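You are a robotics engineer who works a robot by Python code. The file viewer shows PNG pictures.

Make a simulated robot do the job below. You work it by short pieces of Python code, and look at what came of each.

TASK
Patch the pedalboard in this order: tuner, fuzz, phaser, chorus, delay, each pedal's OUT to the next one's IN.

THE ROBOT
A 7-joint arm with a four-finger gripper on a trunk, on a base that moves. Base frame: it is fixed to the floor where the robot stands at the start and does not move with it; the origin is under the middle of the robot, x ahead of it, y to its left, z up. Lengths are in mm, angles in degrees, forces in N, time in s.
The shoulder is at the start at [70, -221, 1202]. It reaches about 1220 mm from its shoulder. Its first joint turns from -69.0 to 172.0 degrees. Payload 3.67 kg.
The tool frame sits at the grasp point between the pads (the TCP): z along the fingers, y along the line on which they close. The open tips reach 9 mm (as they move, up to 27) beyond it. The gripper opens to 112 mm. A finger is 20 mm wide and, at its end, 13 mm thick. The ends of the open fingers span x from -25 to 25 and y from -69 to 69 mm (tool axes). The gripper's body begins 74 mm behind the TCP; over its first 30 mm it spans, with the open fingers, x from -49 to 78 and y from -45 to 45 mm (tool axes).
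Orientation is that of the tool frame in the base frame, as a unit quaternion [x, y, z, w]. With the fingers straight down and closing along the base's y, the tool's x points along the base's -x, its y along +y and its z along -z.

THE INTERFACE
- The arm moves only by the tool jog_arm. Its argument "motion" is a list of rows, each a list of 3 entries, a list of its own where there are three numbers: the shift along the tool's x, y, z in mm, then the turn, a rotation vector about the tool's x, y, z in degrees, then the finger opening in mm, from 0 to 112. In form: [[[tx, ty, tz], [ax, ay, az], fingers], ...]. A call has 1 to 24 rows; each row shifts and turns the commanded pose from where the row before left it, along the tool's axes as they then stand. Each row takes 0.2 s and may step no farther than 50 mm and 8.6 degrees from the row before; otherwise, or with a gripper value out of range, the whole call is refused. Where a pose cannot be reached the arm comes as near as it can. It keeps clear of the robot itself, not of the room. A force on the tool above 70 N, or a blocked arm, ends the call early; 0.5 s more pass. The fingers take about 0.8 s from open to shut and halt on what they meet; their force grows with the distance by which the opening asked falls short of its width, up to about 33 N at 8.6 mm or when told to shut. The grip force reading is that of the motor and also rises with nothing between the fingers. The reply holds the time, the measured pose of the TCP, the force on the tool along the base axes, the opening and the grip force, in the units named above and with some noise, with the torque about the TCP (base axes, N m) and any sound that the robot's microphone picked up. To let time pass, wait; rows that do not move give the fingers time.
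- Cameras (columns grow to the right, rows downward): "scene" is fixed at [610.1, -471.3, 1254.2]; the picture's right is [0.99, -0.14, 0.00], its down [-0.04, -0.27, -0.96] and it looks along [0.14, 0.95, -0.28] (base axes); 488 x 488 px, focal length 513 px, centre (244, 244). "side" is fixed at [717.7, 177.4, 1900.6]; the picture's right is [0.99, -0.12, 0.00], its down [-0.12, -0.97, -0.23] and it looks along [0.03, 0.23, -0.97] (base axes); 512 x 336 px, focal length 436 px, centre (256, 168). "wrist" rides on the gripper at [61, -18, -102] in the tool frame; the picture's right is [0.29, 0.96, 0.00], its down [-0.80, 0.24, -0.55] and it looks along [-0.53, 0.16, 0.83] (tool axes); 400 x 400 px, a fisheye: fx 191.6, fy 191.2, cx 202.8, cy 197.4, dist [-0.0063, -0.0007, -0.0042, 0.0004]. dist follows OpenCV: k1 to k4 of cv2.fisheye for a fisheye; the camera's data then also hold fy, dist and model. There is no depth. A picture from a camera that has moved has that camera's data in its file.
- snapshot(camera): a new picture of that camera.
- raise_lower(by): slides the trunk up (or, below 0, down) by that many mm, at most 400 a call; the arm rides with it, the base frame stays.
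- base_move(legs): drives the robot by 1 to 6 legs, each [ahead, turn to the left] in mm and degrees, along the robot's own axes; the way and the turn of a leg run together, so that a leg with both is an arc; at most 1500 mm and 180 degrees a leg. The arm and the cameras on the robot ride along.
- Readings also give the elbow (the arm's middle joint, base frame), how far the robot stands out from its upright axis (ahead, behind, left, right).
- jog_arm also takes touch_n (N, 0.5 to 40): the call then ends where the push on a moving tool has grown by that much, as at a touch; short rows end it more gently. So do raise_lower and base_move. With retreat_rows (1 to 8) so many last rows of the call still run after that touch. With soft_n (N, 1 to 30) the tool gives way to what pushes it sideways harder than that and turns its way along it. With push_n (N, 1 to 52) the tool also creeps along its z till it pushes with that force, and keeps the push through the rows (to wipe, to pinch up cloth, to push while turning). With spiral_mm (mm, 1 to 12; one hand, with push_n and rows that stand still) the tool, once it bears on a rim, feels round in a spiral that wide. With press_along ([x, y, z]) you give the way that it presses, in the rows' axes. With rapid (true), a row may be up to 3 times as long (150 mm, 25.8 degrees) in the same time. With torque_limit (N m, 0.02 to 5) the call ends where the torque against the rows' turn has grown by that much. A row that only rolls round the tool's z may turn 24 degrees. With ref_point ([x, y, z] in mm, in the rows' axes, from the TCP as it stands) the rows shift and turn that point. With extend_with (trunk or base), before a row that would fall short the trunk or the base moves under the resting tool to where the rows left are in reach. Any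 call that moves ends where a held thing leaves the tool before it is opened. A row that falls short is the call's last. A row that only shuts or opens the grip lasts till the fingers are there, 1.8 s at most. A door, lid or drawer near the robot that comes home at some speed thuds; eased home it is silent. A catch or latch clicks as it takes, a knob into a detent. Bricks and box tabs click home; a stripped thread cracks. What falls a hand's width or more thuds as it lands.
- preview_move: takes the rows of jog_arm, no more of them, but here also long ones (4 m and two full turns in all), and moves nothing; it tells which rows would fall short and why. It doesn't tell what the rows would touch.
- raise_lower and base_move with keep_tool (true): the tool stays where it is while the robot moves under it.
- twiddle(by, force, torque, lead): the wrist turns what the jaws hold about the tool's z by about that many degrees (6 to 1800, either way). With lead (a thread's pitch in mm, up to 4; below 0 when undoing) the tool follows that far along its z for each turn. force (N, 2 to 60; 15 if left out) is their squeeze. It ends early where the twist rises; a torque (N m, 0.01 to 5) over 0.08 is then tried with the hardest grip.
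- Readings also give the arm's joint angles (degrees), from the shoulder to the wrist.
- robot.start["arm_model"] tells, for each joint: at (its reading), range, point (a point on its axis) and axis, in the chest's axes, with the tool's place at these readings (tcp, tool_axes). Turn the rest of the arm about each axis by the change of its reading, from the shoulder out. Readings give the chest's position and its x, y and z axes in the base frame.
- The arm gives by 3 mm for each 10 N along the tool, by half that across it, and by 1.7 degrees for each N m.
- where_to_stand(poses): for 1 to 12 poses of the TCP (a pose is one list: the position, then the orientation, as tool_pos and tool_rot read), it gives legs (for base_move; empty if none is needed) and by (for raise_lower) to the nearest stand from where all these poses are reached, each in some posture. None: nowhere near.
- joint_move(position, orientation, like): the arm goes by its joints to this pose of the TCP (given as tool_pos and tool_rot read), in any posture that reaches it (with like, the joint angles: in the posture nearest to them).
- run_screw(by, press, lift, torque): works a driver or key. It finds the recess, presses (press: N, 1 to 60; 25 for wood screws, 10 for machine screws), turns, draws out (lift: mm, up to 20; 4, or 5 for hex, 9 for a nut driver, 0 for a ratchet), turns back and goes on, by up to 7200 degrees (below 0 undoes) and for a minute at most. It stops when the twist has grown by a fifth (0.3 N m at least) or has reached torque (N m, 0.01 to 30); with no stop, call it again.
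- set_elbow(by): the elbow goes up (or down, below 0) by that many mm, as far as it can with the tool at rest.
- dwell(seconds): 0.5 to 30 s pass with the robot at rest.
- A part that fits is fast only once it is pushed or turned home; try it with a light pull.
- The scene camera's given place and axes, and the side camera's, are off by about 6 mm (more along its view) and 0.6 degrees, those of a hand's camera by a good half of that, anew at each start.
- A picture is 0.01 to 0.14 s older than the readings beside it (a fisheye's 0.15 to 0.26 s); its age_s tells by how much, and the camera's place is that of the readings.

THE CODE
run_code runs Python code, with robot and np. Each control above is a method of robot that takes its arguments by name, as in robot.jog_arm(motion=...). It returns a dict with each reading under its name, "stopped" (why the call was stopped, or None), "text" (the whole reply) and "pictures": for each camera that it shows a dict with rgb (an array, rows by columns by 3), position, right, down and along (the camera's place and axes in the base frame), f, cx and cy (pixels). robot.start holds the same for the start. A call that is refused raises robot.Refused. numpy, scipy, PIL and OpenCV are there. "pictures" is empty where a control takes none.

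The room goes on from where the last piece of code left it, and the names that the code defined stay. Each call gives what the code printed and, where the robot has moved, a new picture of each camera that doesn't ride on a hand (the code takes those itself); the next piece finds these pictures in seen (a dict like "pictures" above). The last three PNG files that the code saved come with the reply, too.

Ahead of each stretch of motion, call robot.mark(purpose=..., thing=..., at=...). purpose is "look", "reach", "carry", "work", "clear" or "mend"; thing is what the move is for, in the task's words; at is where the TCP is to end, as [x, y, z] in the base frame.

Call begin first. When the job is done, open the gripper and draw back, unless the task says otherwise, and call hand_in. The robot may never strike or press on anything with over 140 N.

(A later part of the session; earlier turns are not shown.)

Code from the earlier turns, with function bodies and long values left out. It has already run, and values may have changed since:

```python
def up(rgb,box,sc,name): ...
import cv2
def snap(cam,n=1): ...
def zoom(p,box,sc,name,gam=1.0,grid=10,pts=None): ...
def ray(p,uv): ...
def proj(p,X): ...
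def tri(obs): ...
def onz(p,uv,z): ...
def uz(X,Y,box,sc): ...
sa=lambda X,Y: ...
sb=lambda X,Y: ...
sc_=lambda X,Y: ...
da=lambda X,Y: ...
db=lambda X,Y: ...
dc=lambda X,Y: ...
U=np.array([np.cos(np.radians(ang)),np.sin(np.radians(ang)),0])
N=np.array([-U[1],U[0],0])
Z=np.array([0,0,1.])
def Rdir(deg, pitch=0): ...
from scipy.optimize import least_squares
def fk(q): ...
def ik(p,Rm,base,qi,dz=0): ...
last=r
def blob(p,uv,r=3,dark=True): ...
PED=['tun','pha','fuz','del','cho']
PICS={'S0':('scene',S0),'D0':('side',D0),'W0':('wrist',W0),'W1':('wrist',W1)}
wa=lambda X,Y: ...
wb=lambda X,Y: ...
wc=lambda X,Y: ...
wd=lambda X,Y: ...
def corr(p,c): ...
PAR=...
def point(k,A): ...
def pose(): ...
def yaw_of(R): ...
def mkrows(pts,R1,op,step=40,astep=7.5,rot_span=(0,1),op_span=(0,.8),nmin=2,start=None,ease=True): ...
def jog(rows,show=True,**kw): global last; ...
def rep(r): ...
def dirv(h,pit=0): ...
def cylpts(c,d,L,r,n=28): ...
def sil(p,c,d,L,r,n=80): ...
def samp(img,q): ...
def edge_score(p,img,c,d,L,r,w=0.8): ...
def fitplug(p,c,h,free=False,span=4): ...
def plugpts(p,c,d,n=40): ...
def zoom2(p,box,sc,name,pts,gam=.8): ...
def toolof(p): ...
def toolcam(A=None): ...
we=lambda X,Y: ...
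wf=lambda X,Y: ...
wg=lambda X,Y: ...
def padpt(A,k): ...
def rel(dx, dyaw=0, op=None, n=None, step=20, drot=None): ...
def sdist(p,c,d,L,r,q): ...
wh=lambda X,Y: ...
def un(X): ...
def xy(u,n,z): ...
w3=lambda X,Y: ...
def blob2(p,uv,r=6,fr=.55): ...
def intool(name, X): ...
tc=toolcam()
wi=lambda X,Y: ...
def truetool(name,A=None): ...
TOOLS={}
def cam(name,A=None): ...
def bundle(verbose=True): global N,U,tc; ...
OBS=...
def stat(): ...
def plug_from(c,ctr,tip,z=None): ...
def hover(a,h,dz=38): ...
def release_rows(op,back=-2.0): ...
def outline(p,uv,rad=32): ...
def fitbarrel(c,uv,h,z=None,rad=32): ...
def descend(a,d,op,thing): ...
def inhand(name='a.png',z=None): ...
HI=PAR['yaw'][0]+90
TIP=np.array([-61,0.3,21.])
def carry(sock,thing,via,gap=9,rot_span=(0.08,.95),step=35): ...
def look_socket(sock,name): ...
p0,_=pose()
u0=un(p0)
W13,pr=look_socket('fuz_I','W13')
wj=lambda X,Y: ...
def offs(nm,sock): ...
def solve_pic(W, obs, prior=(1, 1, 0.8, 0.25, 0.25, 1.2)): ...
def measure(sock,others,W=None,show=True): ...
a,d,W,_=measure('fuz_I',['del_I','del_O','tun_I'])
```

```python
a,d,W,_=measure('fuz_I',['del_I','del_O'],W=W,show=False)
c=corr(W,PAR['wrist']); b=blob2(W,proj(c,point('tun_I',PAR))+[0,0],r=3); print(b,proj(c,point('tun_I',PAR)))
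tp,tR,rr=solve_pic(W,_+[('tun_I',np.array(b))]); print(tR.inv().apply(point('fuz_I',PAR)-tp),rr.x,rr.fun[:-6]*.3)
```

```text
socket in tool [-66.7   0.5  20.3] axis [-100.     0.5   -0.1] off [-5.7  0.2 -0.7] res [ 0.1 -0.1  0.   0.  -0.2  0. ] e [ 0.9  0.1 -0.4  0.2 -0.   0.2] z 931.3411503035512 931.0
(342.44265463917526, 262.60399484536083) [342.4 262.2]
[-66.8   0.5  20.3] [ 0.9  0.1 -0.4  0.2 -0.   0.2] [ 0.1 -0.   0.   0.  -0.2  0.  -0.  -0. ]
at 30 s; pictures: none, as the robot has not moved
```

```python
def insert(sock,thing,a,d,gain=1.0):
    so=point(sock,PAR); off=a-TIP; gap=-off[0]; sl=d[1]/100
    robot.mark(purpose='work',thing=thing,at=[float(x) for x in so-N*(-TIP[0]-30.5)+Z*TIP[2]])
    dy=(off[1]-sl*gap)*gain; dz=off[2]*gain
    rows=[[[-gap*.3,dy*.7,dz*.7],[0,0,0],0],[[-gap*.3,dy*.3,dz*.3],[0,0,0],0]]; rem=gap*.4+13; n=int(np.ceil(rem/3.2))
    rows+=[[[-rem/n,sl*rem/n,0],[0,0,0],0]]*n
    rows=[[[float(x) for x in r_[0]],r_[1],r_[2]] for r_ in rows]
    r=jog(rows,touch_n=8); stat(); p,R=pose(); depth=(p-so)@N-TIP[0]; print('depth',depth)
    if depth<7: return False
    return press(sock)
def press(sock):
    so=point(sock,PAR); p,R=pose(); depth=(p-so)@N-TIP[0]; F=R.inv().apply(last['contact_force'])
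    rem=30.5-depth+14; n=int(np.ceil(rem/3)); cy=float(np.clip(F[1]*.3,-1.5,1.5)) if abs(F[1])>1.5 else 0.; cz=float(np.clip(F[2]*.3,-1.5,1.5)) if abs(F[2])>1.5 else 0.
    rows=[[[-float(rem/n),cy if i==0 else 0,cz if i==0 else 0],[0,0,0],0] for i in range(n)]
    r=jog(rows,touch_n=22); stat(); p,R=pose(); print('depth',(p-so)@N-TIP[0])
    return 'snap' in r['text']
def pull(thing):
    p,R=pose(); F=R.inv().apply(last['contact_force']); dx=float(np.clip((F[0]+4)/2.7,1,9))
    robot.mark(purpose='work',thing=thing+', light pull',at=[float(x) for x in p])
    jog([[[dx/2,0,0],[0,0,0],0],[[dx/2,0,0],[0,0,0],0],[[0,0,0],[0,0,0],0]]); stat()
ok=insert('fuz_I','purple patch cable, plug into the fuzz IN',a,d)
if ok: pull('purple plug in the fuzz IN')
W=snap('wrist',4); zoom2(W,(160,160,240,270),8,'b.png',[],.5)
```

```text
t: 31.9 | tool_pos: [792.2, 445.6, 931.6] | tool_rot: [-0.504, 0.864, -0.002, 0.002] | contact_force: [-0.9, -3.3, 2.7] | ft_torque: [0.06, -0.09, -0.05] | opening: 14.0 | gripper_force: 33.2 | joint angles: [135.5, 8.4, 10.8, 107.4, -26.8, -31.8, 10.1] | joints allow a turn about the tool's z of: [140.0, -210.0]
un [196.9 -49.3 931.6] force in tool [ 3.3 -0.9 -2.7]
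depth 11.59641513130137
t: 34.6 | tool_pos: [801.5, 462.9, 932.2] | tool_rot: [-0.505, 0.863, -0.006, -0.003] | contact_force: [-2.7, -4.6, 2.2] | ft_torque: [0.01, 0.0, -0.05] | opening: 14.0 | gripper_force: 33.1 | joint angles: [134.1, 8.0, 11.5, 104.1, -26.0, -34.4, 9.5] | joints allow a turn about the tool's z of: [140.0, -210.0] | heard: snap | stopped in row 11: the force on the tool changed by as much as was asked; the commanded pose now lies on the row's line, as far along as the tool got
un [196.6 -29.6 932.2] force in tool [ 5.4  0.1 -2.1]
depth 31.235946430578338
t: 35.3 | tool_pos: [801.5, 462.6, 931.8] | tool_rot: [-0.505, 0.863, -0.002, 0.002] | contact_force: [3.8, 1.0, 0.4] | ft_torque: [-0.02, -0.09, -0.05] | opening: 14.0 | gripper_force: 32.8 | joint angles: [134.3, 8.2, 11.4, 104.6, -26.1, -33.5, 9.5] | joints allow a turn about the tool's z of: [140.0, -210.0]
un [196.8 -29.9 931.8] force in tool [-2.7 -2.8 -0.4]
at 35 s; pictures: scene, side, b.png
```

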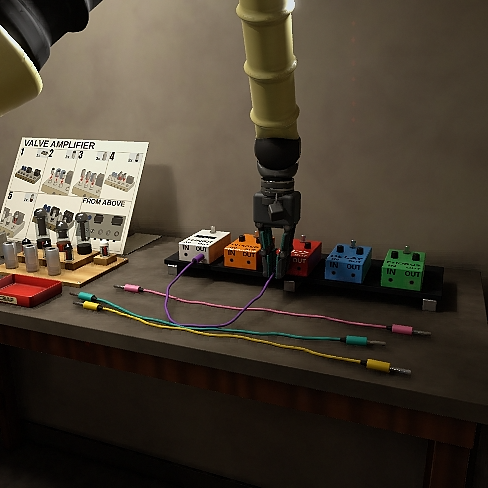

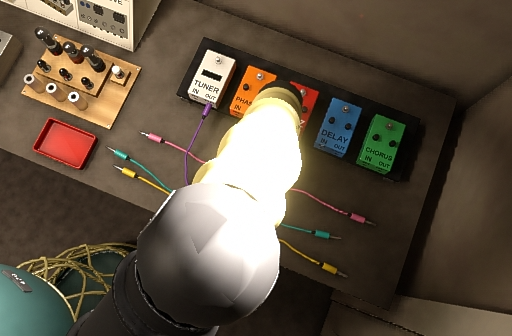

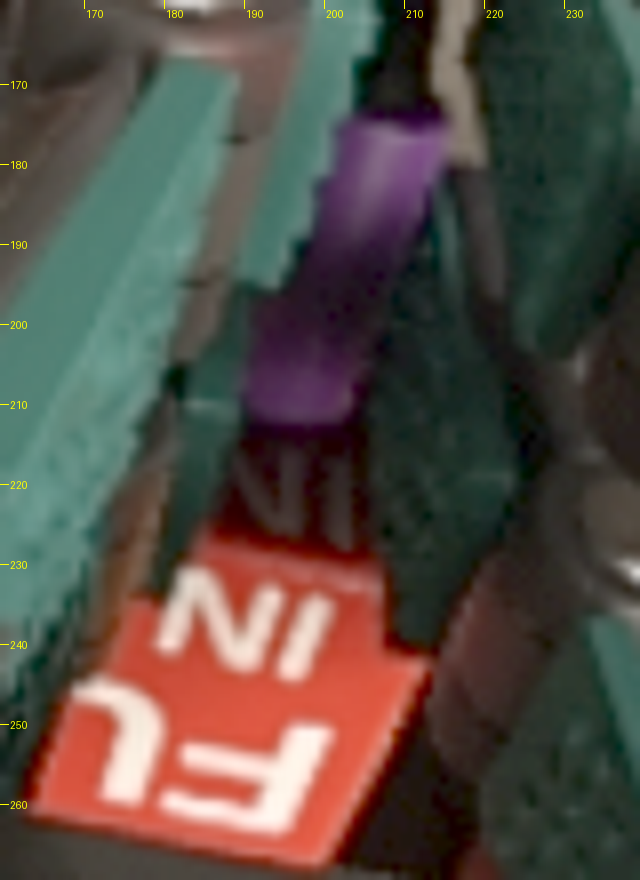

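```python
cD=cam('D0'); cS=cam('S0')
def fixed_plug(camname,uv,h,rad=14):
    p=snap(camname,6); c=dict(cS if camname=='scene' else cD); c['rgb']=p['rgb']
    cc,hh,ex,q=fitbarrel(c,uv,h,rad=rad); print(camname,cc,round(hh,1),ex,un(cc)); return cc,hh
a,h=fixed_plug('scene',(402,329),-29,20); a2,h2=fixed_plug('side',(357,218),-29)
a=(a+a2)/2; h=(h+h2)/2
def let_go(thing,op=28):
    p,R=pose(); F=R.inv().apply(last['contact_force'])
    robot.mark(purpose='clear',thing=thing,at=[float(x) for x in p+Z*40])
    jog(release_rows(op,back=float(np.clip(F[0]/3.5,-2,2))),show=False)
def goto_plug(a,h,thing,zmid=985,op=29):
    tgt=hover(a,h); p0,R0=pose(); u0=un(p0); u1=un(tgt); dv=u1-u0; dv[2]=0; L=np.linalg.norm(dv); dv/=L
    robot.mark(purpose='reach',thing=thing,at=[float(x) for x in tgt])
    m1=u0+dv*min(45,L*.25); m1[2]=zmid; m2=u1-dv*min(45,L*.25); m2[2]=zmid-15
    rows=mkrows([xy(u0[0],u0[1]-2,u0[2]+33),xy(*m1),xy(*m2),tgt],Rdir(h),op,step=45,astep=8.4,rot_span=(0.2,1),op_span=(.25,.8)); print(len(rows))
    jog(rows)
def look_plug(a,h,uv=None):
    W=snap('wrist',4); c=corr(W,PAR['wrist']); tp,tR=toolof(W)
    cc,hh,ex,q=fitbarrel(c,proj(c,a) if uv is None else uv,h); at=tR.inv().apply(cc-tp); d=tR.inv().apply(dirv(hh)*100); print(cc,hh,ex,'tool',at,d)
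    zoom(W,(0,0,400,400),2.5,'a.png',0.7,grid=50); zoom2(W,(160,110,260,220),8,'b.png',plugpts(c,cc,dirv(hh)),.6)
    return at,d
let_go('purple plug in the fuzz IN')
goto_plug(a,h,'pink patch cable, right plug')
at,d=look_plug(a,h)
```

```text
scene [979.1 266.6 867.5] -28.4 [30.7  6.8] [ 447.2 -115.1  867.5]
side [978.7 265.5 867.5] -29.0 [30.7  7.4] [ 447.3 -116.2  867.5]
14
t: 39.9 | tool_pos: [967.8, 270.8, 926.9] | tool_rot: [0.249, 0.968, 0.004, 0.001] | contact_force: [-0.2, -0.9, 0.4] | ft_torque: [0.06, -0.02, 0.0] | opening: 27.8 | gripper_force: 0.0 | joint angles: [135.6, 12.2, -13.9, 102.7, 2.7, -31.4, 53.8] | joints allow a turn about the tool's z of: [160.0, -280.0]
[981.1 265.7 867.5] -28.616427179571442 [30.4  7.1] tool [-13.5   0.6  59.7] [-100.     0.4   -0.1]
at 40 s; pictures: scene, side, a.png, b.png
```

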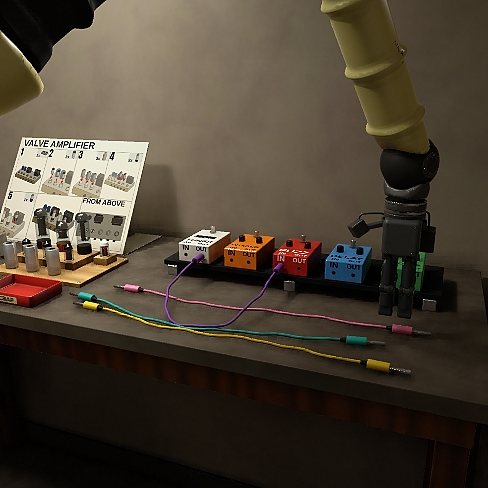

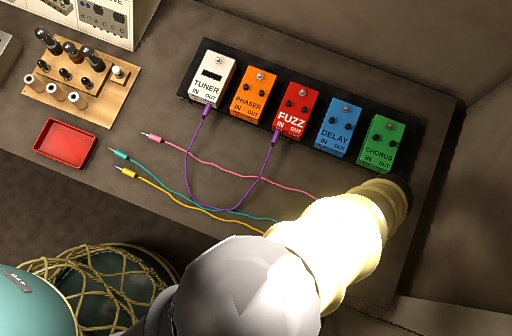

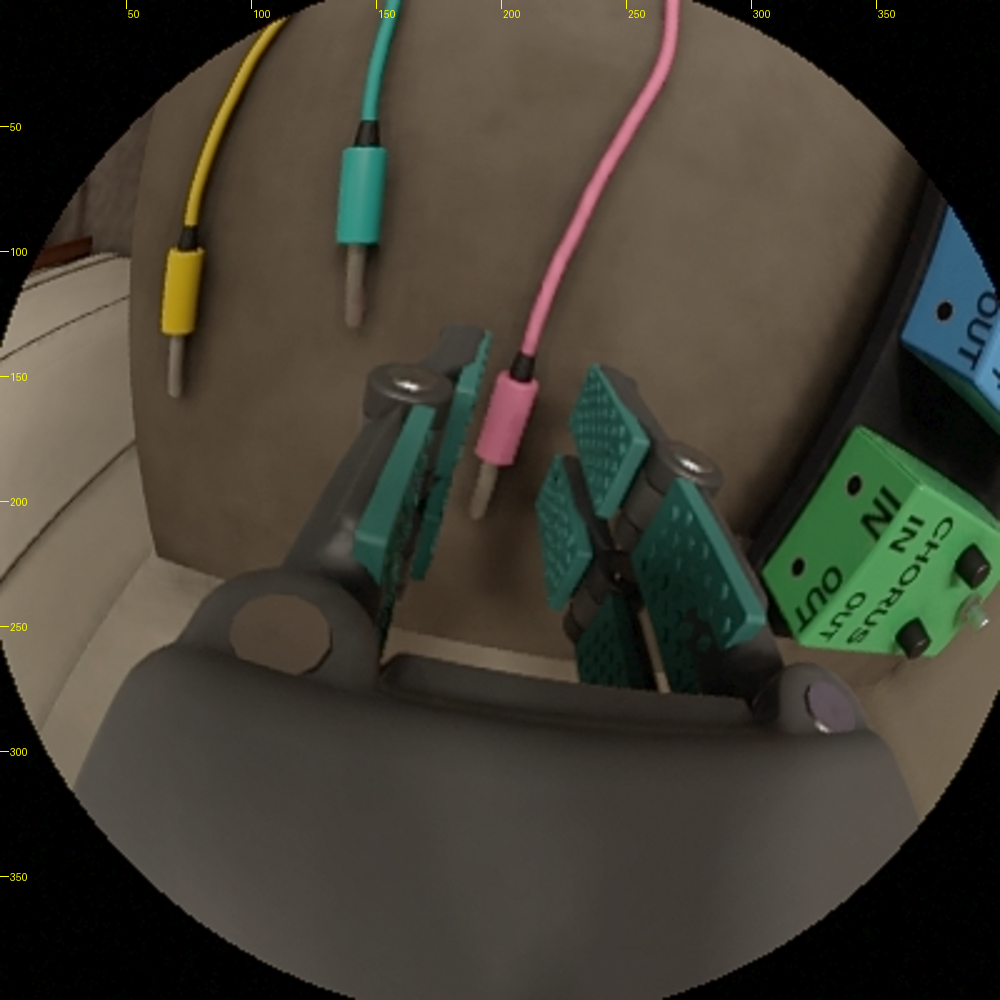

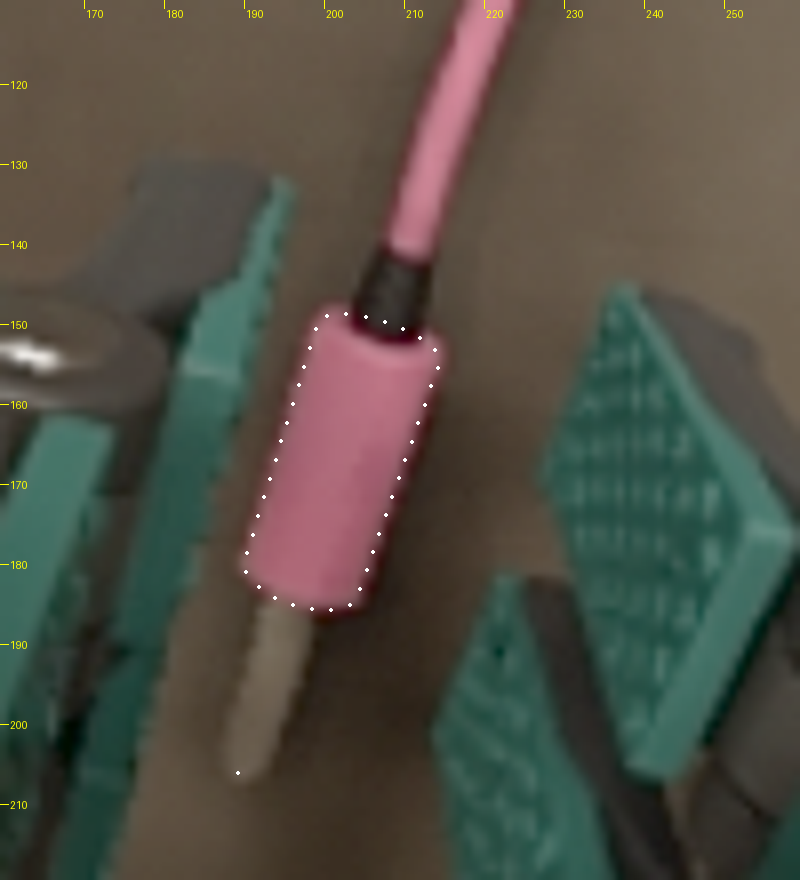

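```python
W14=snap('wrist',6); PICS['W14']=('wrist',W14); w25=lambda X,Y:(X/2.5-.5,Y/2.5-.5)
for k,q in dict(cho_I=(854,485),cho_O=(798,567),del_O=(944,311)).items(): OBS.append(('W14',k,blob2(W14,w25(*q),r=6),.3))
cc,hh,ex,_=fitbarrel(corr(W14,PAR['wrist']),(202,168),-29); OBS.append(('W14','piR',tuple(proj(corr(W14,PAR['wrist']),cc)),.5))
bundle(False); print(PAR['eW14'],PAR['cho'],PAR['del'],PAR['yaw'],PAR['zp'],PAR['dim'])
c=cam('W14'); cc,hh,ex,q=fitbarrel(c,(202,168),-29); at=intool('W14',cc); d=intool('W14',cc+dirv(hh)*100)-at; print(at,d)
GX=-13.
descend(at,d,27.8,'pink patch cable, right plug')
W=inhand()
```

```text
rms 0.5831174114040479
[ 0.8 -0.2  0.7  0.1  0.1  0.3] [1021.9  374.6] [927.3 427.3] [-29.] [867.6] [ 73.4 120.1 935.7 911.3  19. ]
[-13.    0.4  58.8] [-100.     0.2   -0.2]
t: 41.2 | tool_pos: [967.3, 271.8, 889.5] | tool_rot: [0.249, 0.968, 0.003, 0.0] | contact_force: [0.2, -0.9, -0.5] | ft_torque: [-0.01, 0.03, 0.0] | opening: 27.8 | gripper_force: 0.0 | joint angles: [132.2, 12.8, -13.0, 102.1, 3.1, -28.6, 53.5] | joints allow a turn about the tool's z of: [170.0, -280.0]
z 20.83660994699153
[-14.5   0.1  20.8] 180.11227934908123 [29.6  7. ]
at 41 s; pictures: scene, side, a.png
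```

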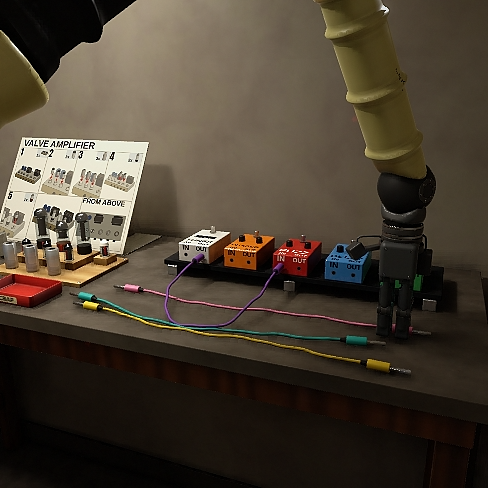

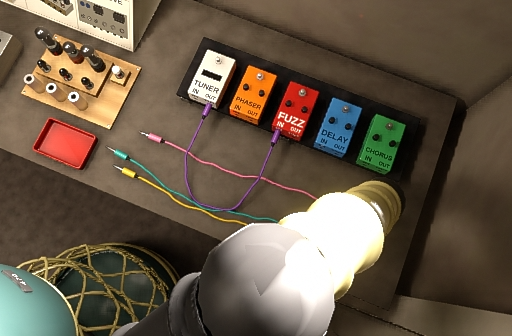

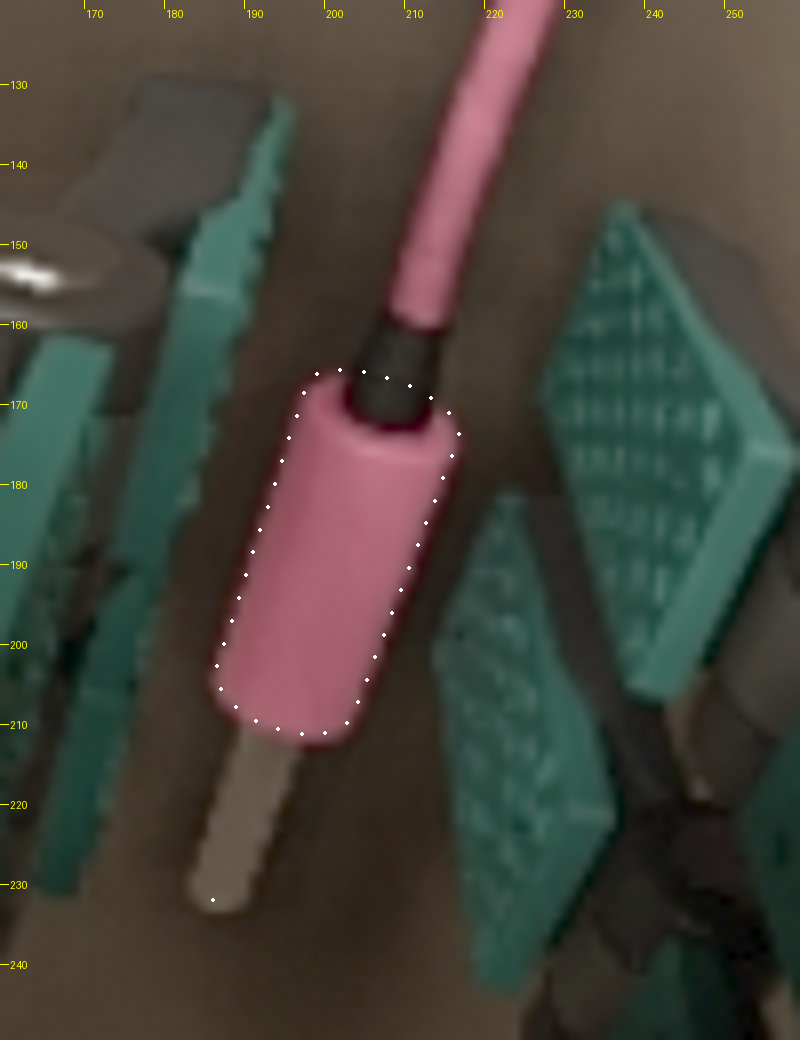

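```python
def grip(dx=(0,0,0)):
    global TIP
    z0=[last['tool_pos'][2]-dx[2],toolof(snap('wrist'))[0][2]-dx[2]]
    rows=([[[float(x) for x in dx],[0,0,0],22]] if np.any(dx) else [])+[[[0,0,0],[0,0,0],0]]
    jog(rows); W=snap('wrist',4); z=np.mean(z0+[last['tool_pos'][2],toolof(W)[0][2]]*2)-PAR['zp'][0]; print('z in hand',z); return W,z
Wg,z=grip()
assert 12<last['opening']<16
TIP=np.array([-60.5,0.2,z])
zoom2(Wg,(160,190,230,270),8,'c.png',[proj(tc,[x,TIP[1],TIP[2]]) for x in (TIP[0],TIP[0]+10,TIP[0]+20)],.6)
p0,_=pose(); u0=un(p0)
carry('fuz_O','pink patch cable, plug to the fuzz OUT',[xy(u0[0]-8,u0[1],u0[2]+32),xy(345,-112,958),xy(255,-95,940)],gap=8)
a,d,W,obs=measure('fuz_O',['del_O','cho_I'])
zoom2(W,(0,0,400,300),3,'a.png',[o[1] for o in obs],.7)
```

```text
t: 41.7 | tool_pos: [967.6, 271.6, 889.2] | tool_rot: [0.249, 0.968, 0.003, 0.0] | contact_force: [0.0, -0.9, -1.2] | mean force: [0.23, -0.03, 0.25] | ft_torque: [0.02, 0.01, -0.01] | opening: 14.2 | gripper_force: 33.0 | joint angles: [132.2, 12.9, -13.0, 102.1, 3.1, -28.6, 53.5] | joints allow a turn about the tool's z of: [170.0, -280.0]
z in hand 21.171593940699154
13 [235.  -68.4 932.4]
t: 44.9 | tool_pos: [817.1, 408.2, 931.3] | tool_rot: [-0.51, 0.86, -0.004, 0.001] | contact_force: [-0.8, 1.1, 0.4] | ft_torque: [-0.02, -0.04, -0.01] | opening: 14.2 | gripper_force: 32.9 | joint angles: [136.4, 11.8, 8.3, 109.0, -29.1, -31.3, 7.9] | joints allow a turn about the tool's z of: [170.0, -210.0]
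socket in tool [-69.7   1.1  19.2] axis [-100.    -0.1   -0.1] off [-9.2  0.9 -1.9] res [ 0.  -0.   0.   0.1 -0.1 -0. ] e [-0.2 -0.1 -0.6  0.2 -0.1  0.3] z 930.5700811511205 931.3
at 45 s; pictures: scene, side, c.png, b.png, a.png
```

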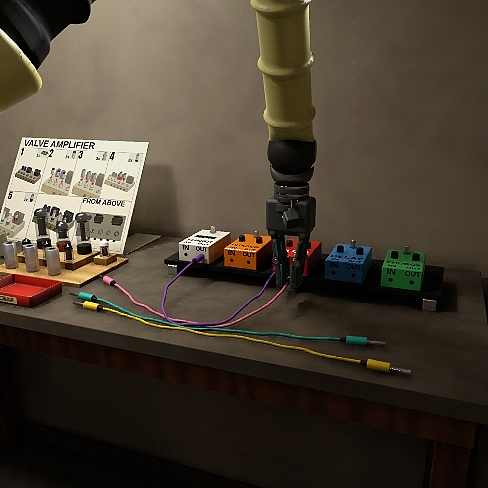

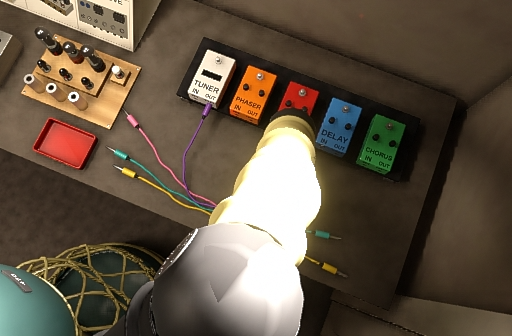

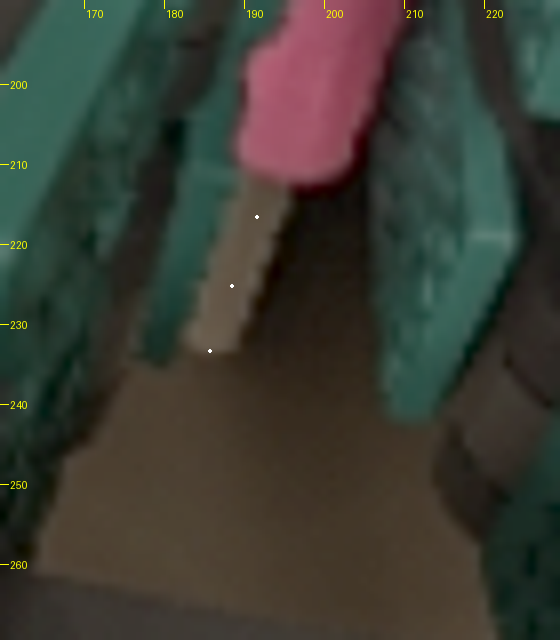

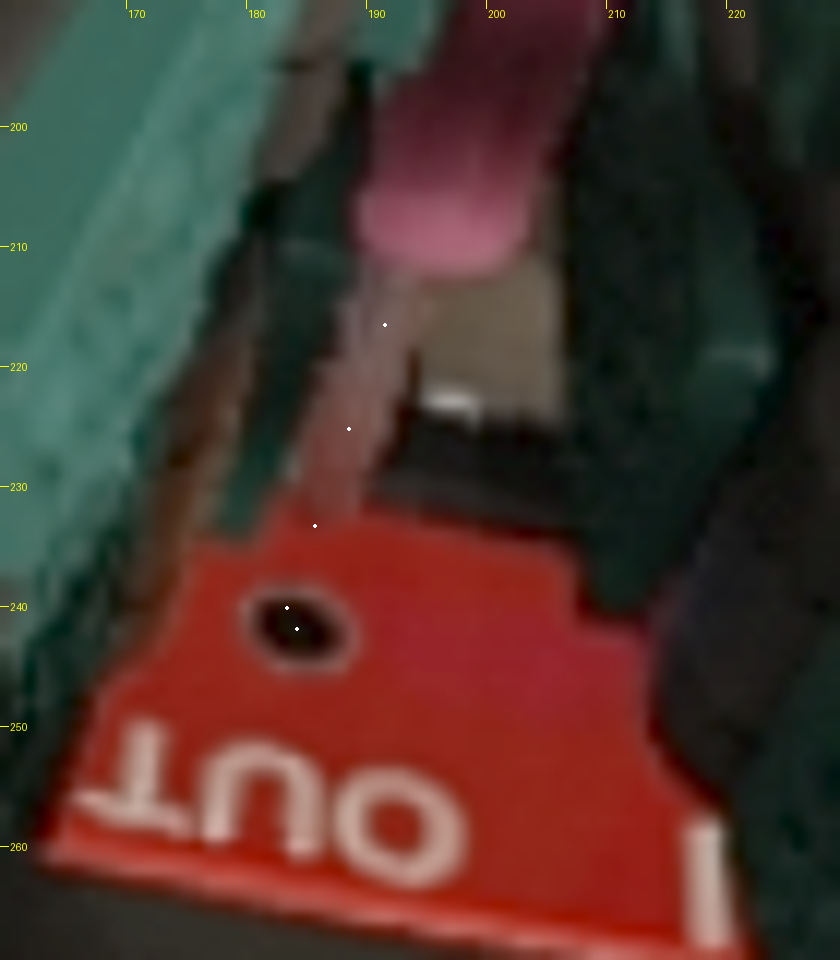

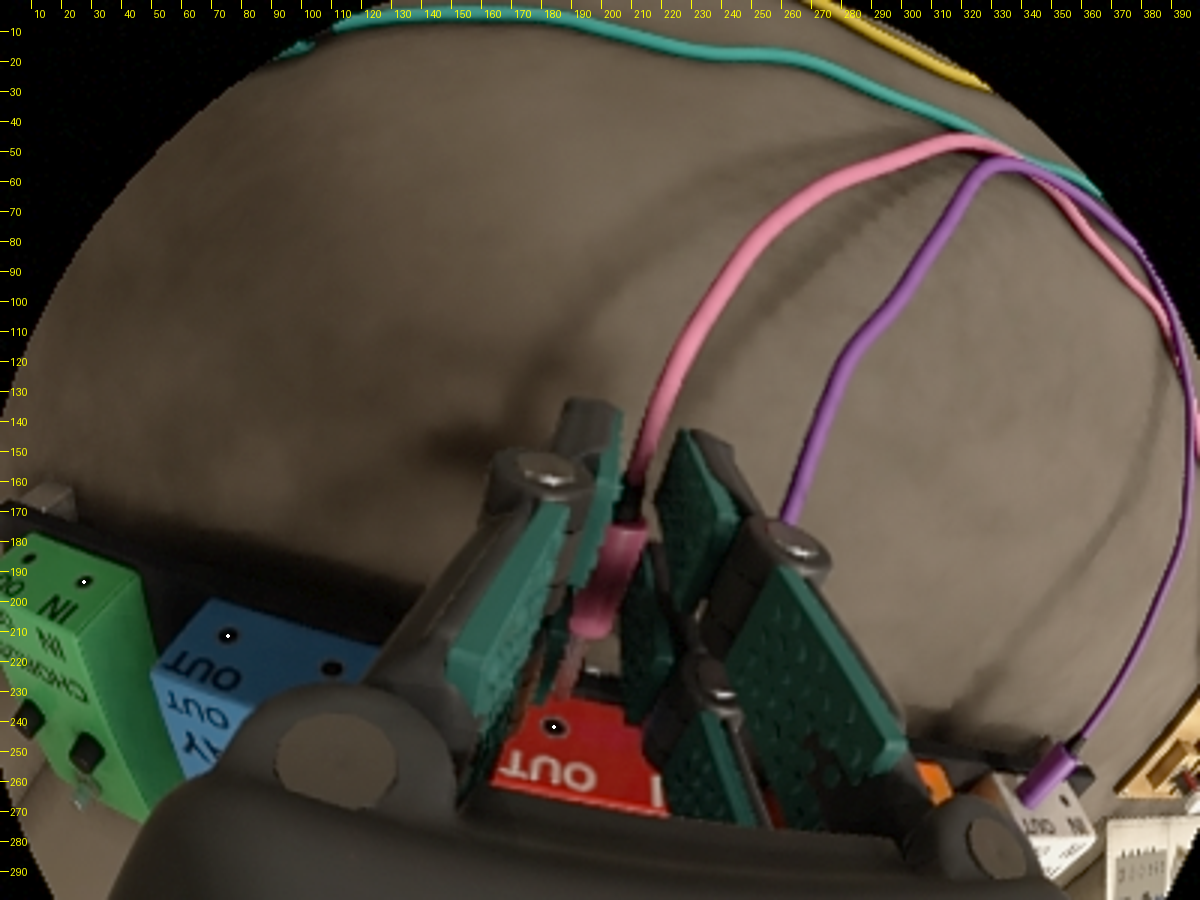

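```python
ok=insert('fuz_O','pink patch cable, plug into the fuzz OUT',a,d,gain=.9)
if ok: pull('pink plug in the fuzz OUT')
W=snap('wrist',4); zoom2(W,(160,160,300,280),7,'b.png',[],.5)
Sx=snap('scene',6); Dx=snap('side',6)
zoom(Dx,(90,80,240,230),7,'a.png',.7); zoom(Sx,(50,250,200,340),8,'c.png',.7)
```

```text
t: 46.8 | tool_pos: [825.5, 427.6, 933.8] | tool_rot: [-0.505, 0.863, -0.004, 0.001] | contact_force: [1.4, -5.1, 0.5] | ft_torque: [-0.03, -0.07, -0.15] | opening: 14.2 | gripper_force: 32.8 | joint angles: [135.2, 11.2, 9.3, 105.9, -28.2, -33.3, 7.8] | joints allow a turn about the tool's z of: [160.0, -210.0]
un [234.6 -48.9 933.8] force in tool [ 3.8 -3.7 -0.5]
depth 11.525563699426414
t: 49.4 | tool_pos: [836.1, 444.0, 932.6] | tool_rot: [-0.506, 0.862, -0.006, -0.006] | contact_force: [-0.7, -7.0, 2.8] | ft_torque: [-0.12, 0.01, -0.07] | opening: 14.2 | gripper_force: 33.1 | joint angles: [133.6, 11.2, 10.3, 102.5, -27.3, -36.0, 6.8] | joints allow a turn about the tool's z of: [160.0, -210.0] | heard: snap | stopped in row 11: the force on the tool changed by as much as was asked; the commanded pose now lies on the row's line, as far along as the tool got
un [235.9 -29.4 932.6] force in tool [ 6.5 -2.8 -2.7]
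depth 31.00852318470258
t: 50.0 | tool_pos: [834.9, 444.9, 932.1] | tool_rot: [-0.509, 0.861, -0.002, 0.001] | contact_force: [6.1, 4.8, 0.0] | ft_torque: [-0.05, -0.07, -0.17] | opening: 14.2 | gripper_force: 32.9 | joint angles: [134.0, 11.1, 10.1, 103.2, -27.6, -34.7, 6.8] | joints allow a turn about the tool's z of: [160.0, -210.0]
un [234.4 -29.2 932.1] force in tool [-7.1 -3.   0. ]
at 50 s; pictures: scene, side, b.png, a.png, c.png
```

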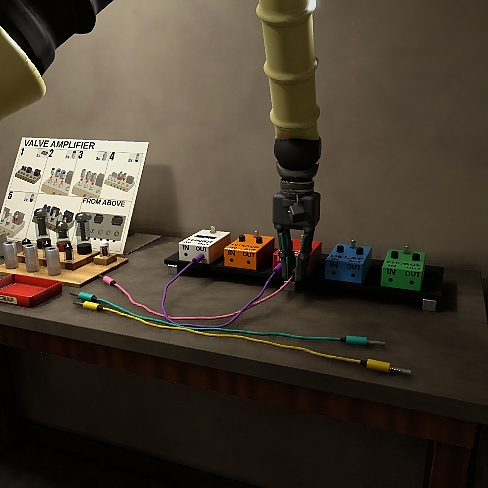

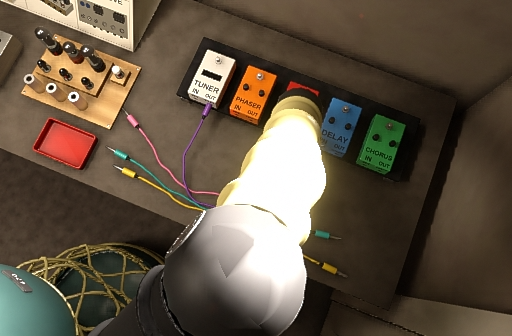

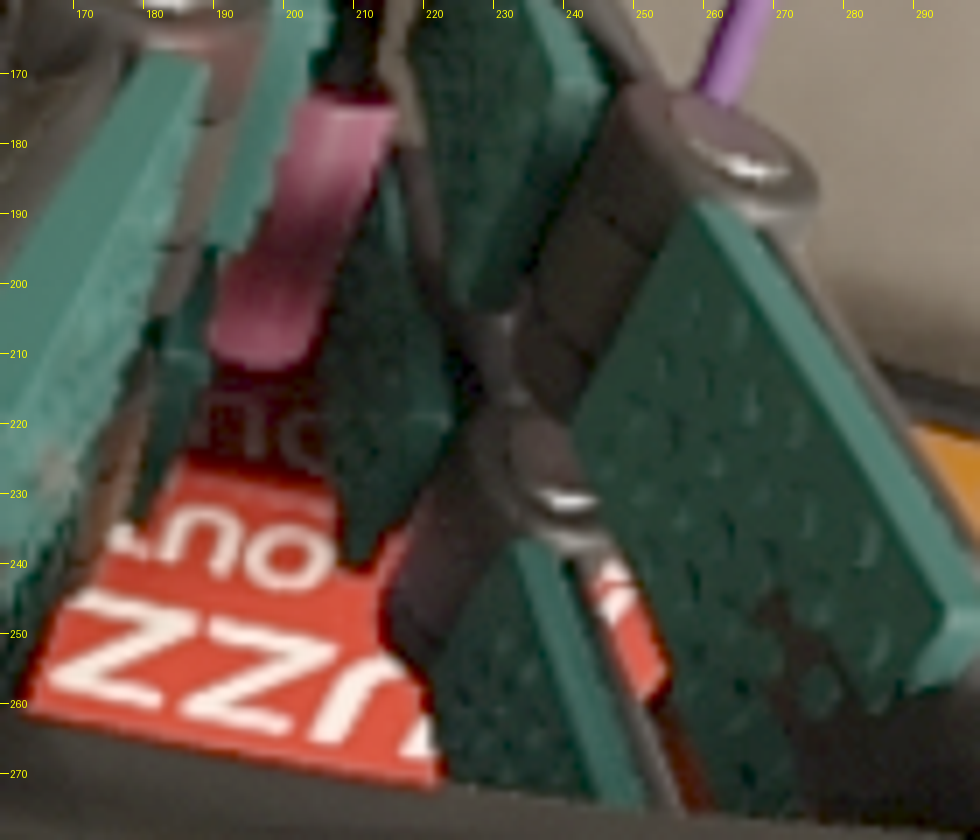

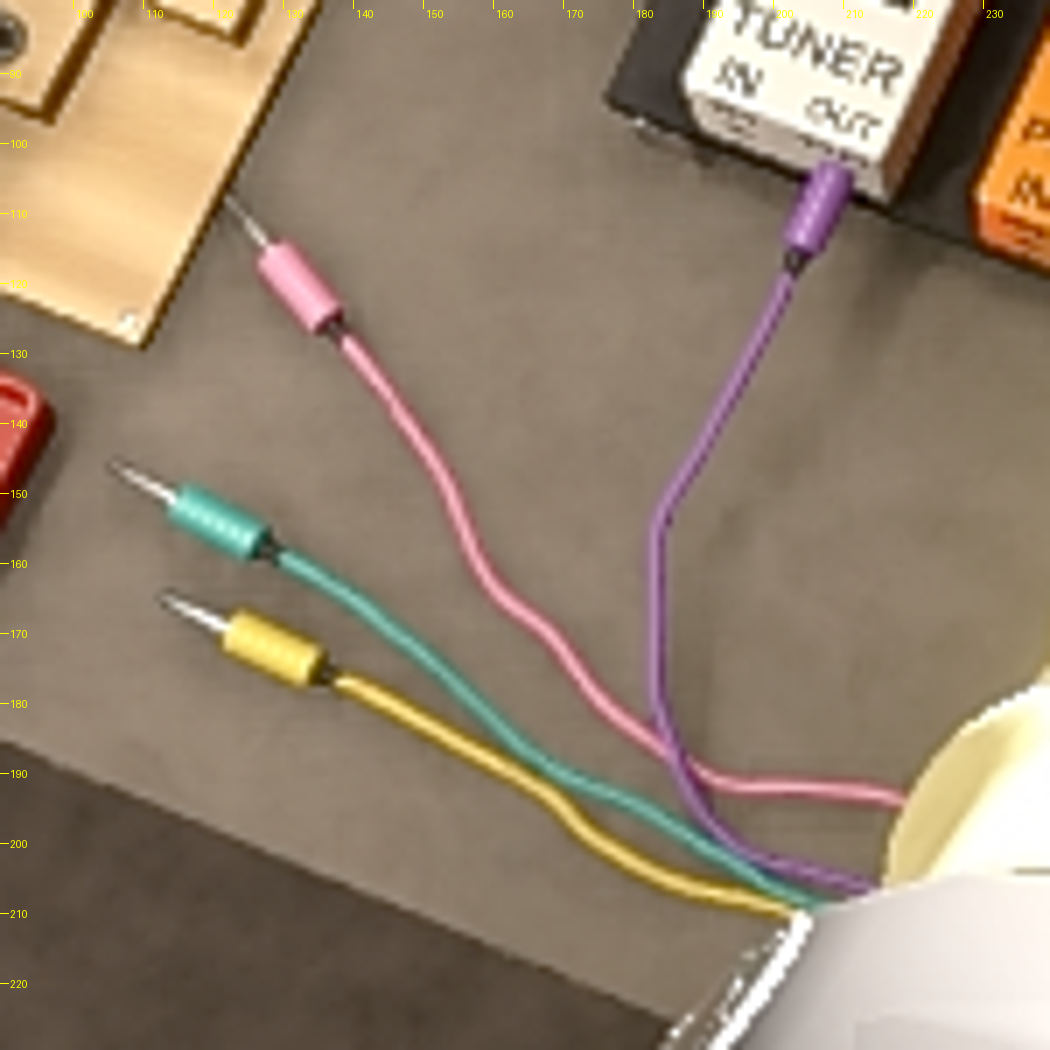

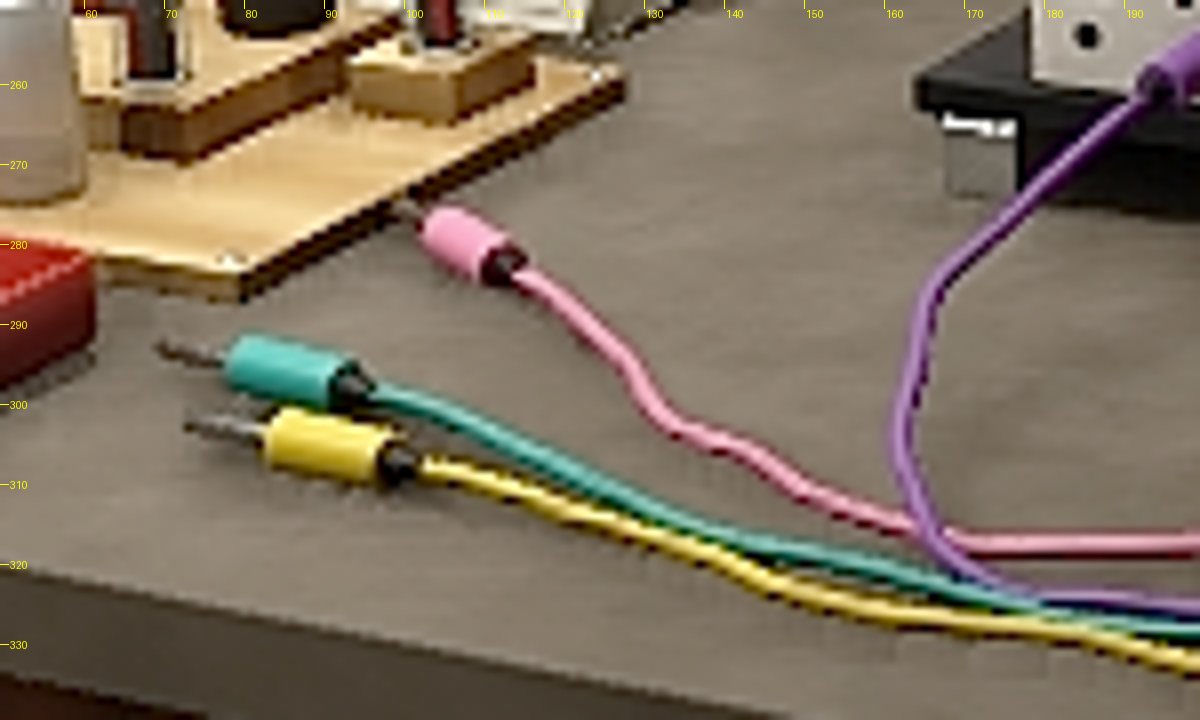

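```python
dk=lambda X,Y:uz(X,Y,(90,80),7); sk=lambda X,Y:uz(X,Y,(50,250),8)
X,e=tri([(cD,dk(300,288)),(cS,sk(466,243))]); print(X,e,un(X))
X2,e=tri([(cD,dk(224,193)),(cS,sk(392,207))]); print(X2,e,un(X2))
a,h=fixed_plug('side',dk(300,288),120)
print(un(point('wood',PAR)),un(point('wood2',PAR)))
for nm,qd,qs in [('tall',(261/3-.5,152/3-.5),(204/2.5,543/2.5)),('small',(348/3-.5,210/3-.5),(261/2.5,604/2.5)),('tube',(221/3-.5,289/3-.5),(133/2.5,621/2.5))]:
    X,e=tri([(cD,qd),(cS,qs)]); print(nm,un(X),e)
```

```text
[463.  569.7 868.4] [0.7, 0.7] [-151.3 -100.4  868.4]
[437.8 610.  865.2] [0.0, 0.0] [-192.9  -77.4  865.2]
side [463.  571.1 867.6] 122.6 [30.4  7.3] [-152.   -99.1  867.6]
[-193.6 -141.3  865.8] [-195.2   38.4  865.7]
tall [-282.3   -6.8  972. ] [0.7, 0.7]
small [-224.    -8.1  919.9] [1.2, 1.2]
tube [-282.9 -109.   926.3] [1.7, 1.7]
at 50 s; pictures: none, as the robot has not moved
```

```python
a=np.array([463,570.4,867.6]); h=122.4
let_go('pink plug in the fuzz OUT',op=22)
goto_plug(a,h,'pink patch cable, left plug')
at,d=look_plug(a,h)
```

```text
13
t: 53.7 | tool_pos: [468.2, 558.8, 928.4] | tool_rot: [0.878, -0.479, -0.001, 0.001] | contact_force: [0.1, -0.3, -0.1] | ft_torque: [0.04, -0.02, 0.01] | opening: 28.8 | gripper_force: 0.0 | joint angles: [135.4, -8.2, 36.7, 113.2, -39.9, -31.7, -9.3] | joints allow a turn about the tool's z of: [40.0, -180.0]
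[462.1 570.6 867.6] 124.4501904860067 [28.5  7.1] tool [-13.1  -0.4  61.8] [-100.     2.7    0. ]
at 54 s; pictures: scene, side, a.png, b.png
```

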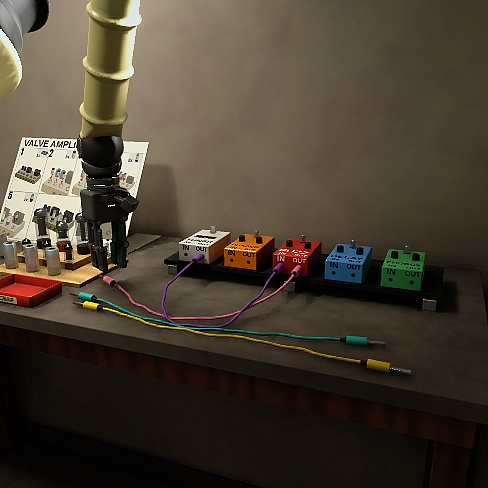

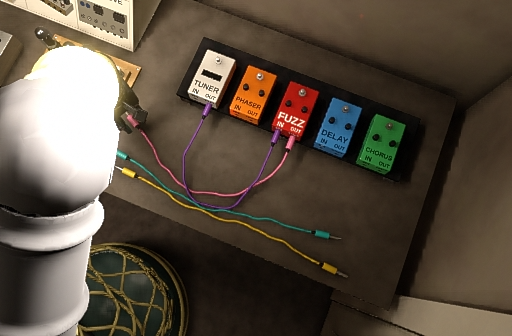

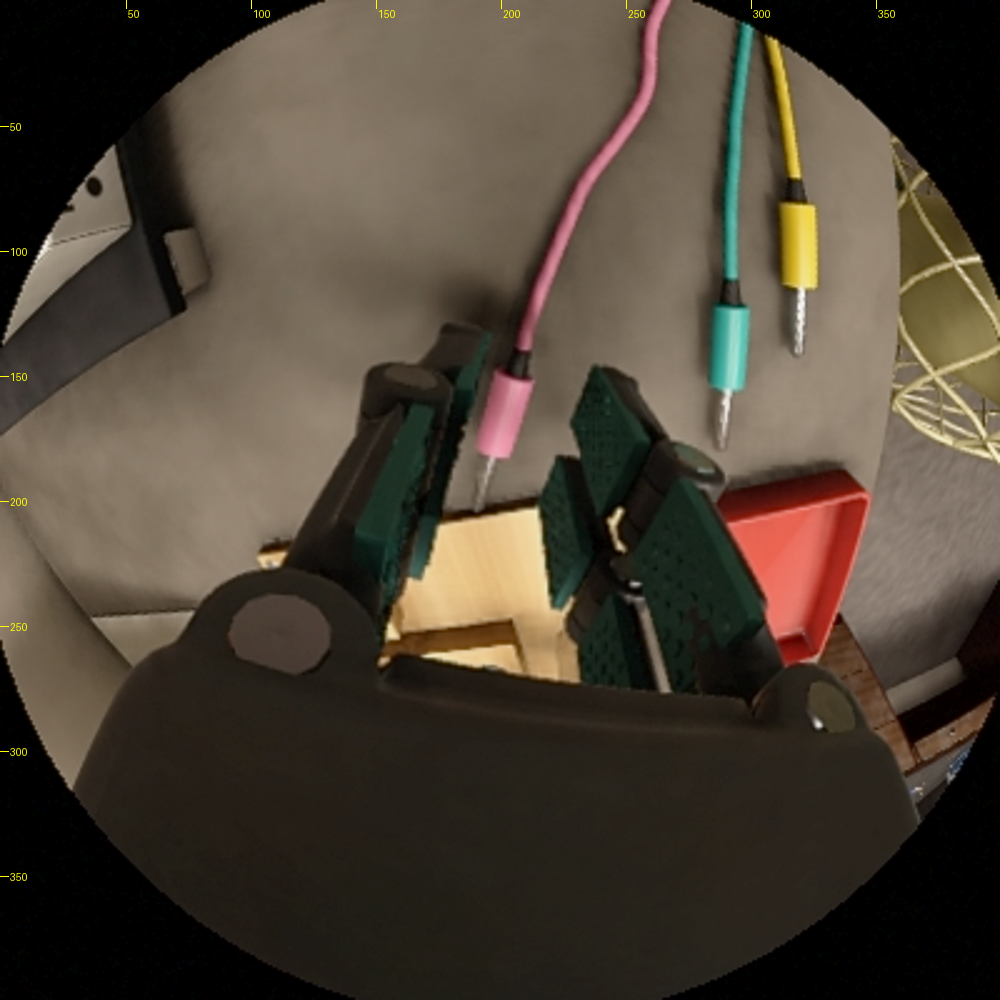

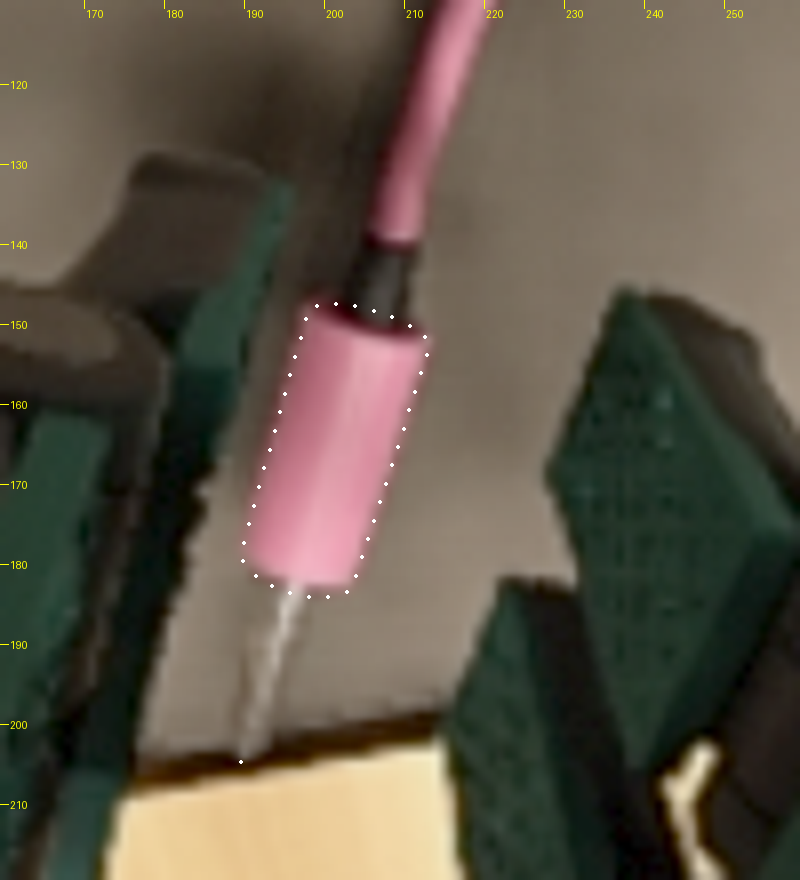

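```python
descend(np.array([-12.3,-0.5,61.2]),d,28.8,'pink patch cable, left plug')
W=inhand()
```

```text
t: 54.7 | tool_pos: [470.1, 559.1, 887.3] | tool_rot: [0.883, -0.47, -0.002, 0.002] | contact_force: [0.3, -0.2, 5.3] | ft_torque: [0.0, -0.14, 0.03] | opening: 28.8 | gripper_force: 0.2 | joint angles: [132.2, -10.6, 34.3, 112.5, -41.3, -28.1, -9.3] | joints allow a turn about the tool's z of: [30.0, -180.0]
z 19.46926623813465
[-10.4  -3.2  19.5] 180.934549734236 [28.2  7.1]
at 55 s; pictures: scene, side, a.png
```

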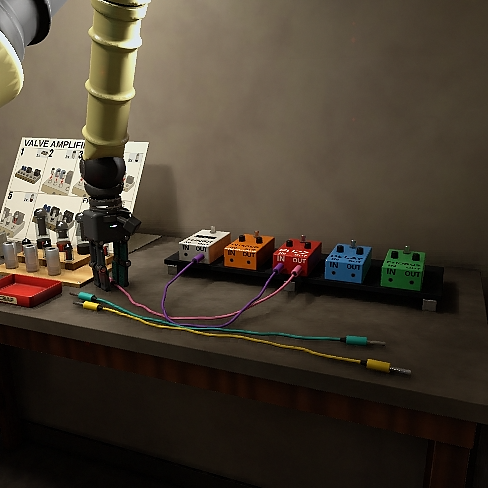

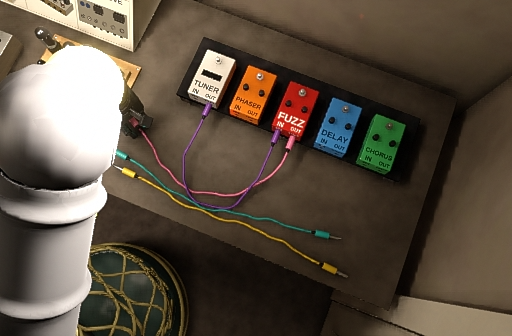

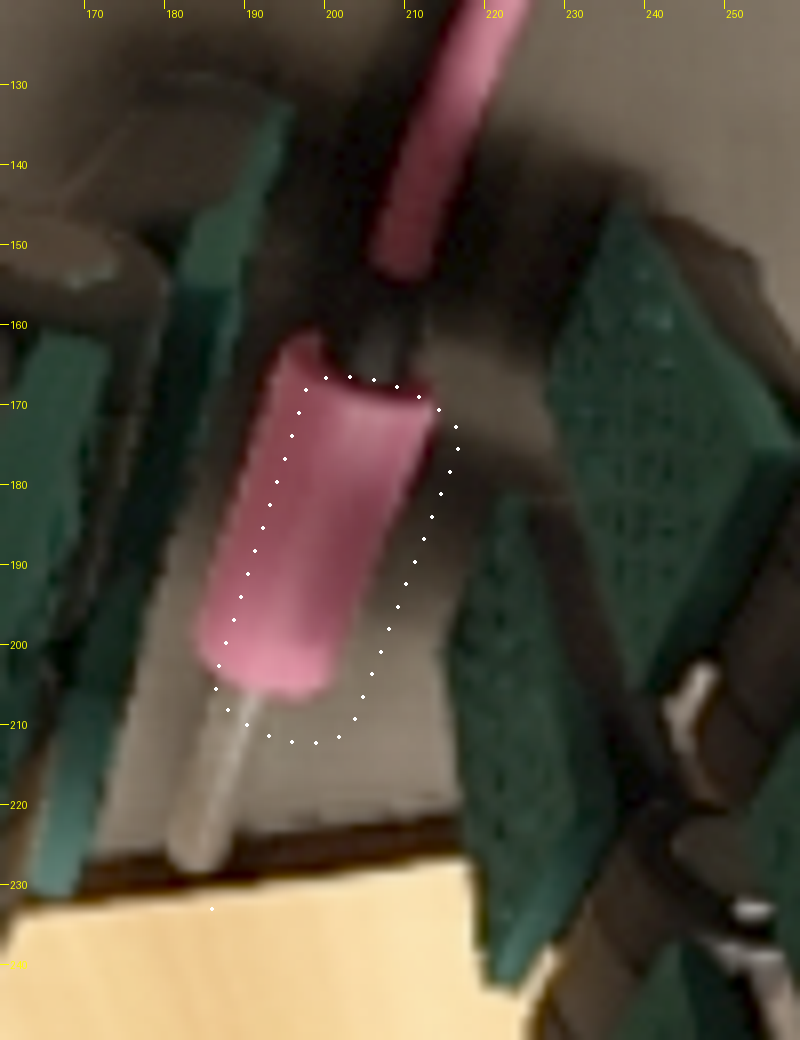

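```python
jog([[[1.0,-0.7,-2.4],[0,0,0],28.8],[[2.2,-1.5,-0.2],[0,0,0],23]])
W=inhand()
```

```text
t: 55.6 | tool_pos: [474.0, 559.3, 888.9] | tool_rot: [0.883, -0.47, -0.001, 0.001] | contact_force: [-0.1, 0.1, 0.4] | ft_torque: [0.01, -0.02, -0.01] | opening: 22.5 | gripper_force: 0.1 | joint angles: [132.3, -10.3, 34.1, 112.5, -41.4, -28.2, -9.6] | joints allow a turn about the tool's z of: [40.0, -180.0]
z 21.108747538244984
[-15.5   0.9  21.1] 180.71698918620578 [29.   7.3]
at 56 s; pictures: scene, side, a.png
```

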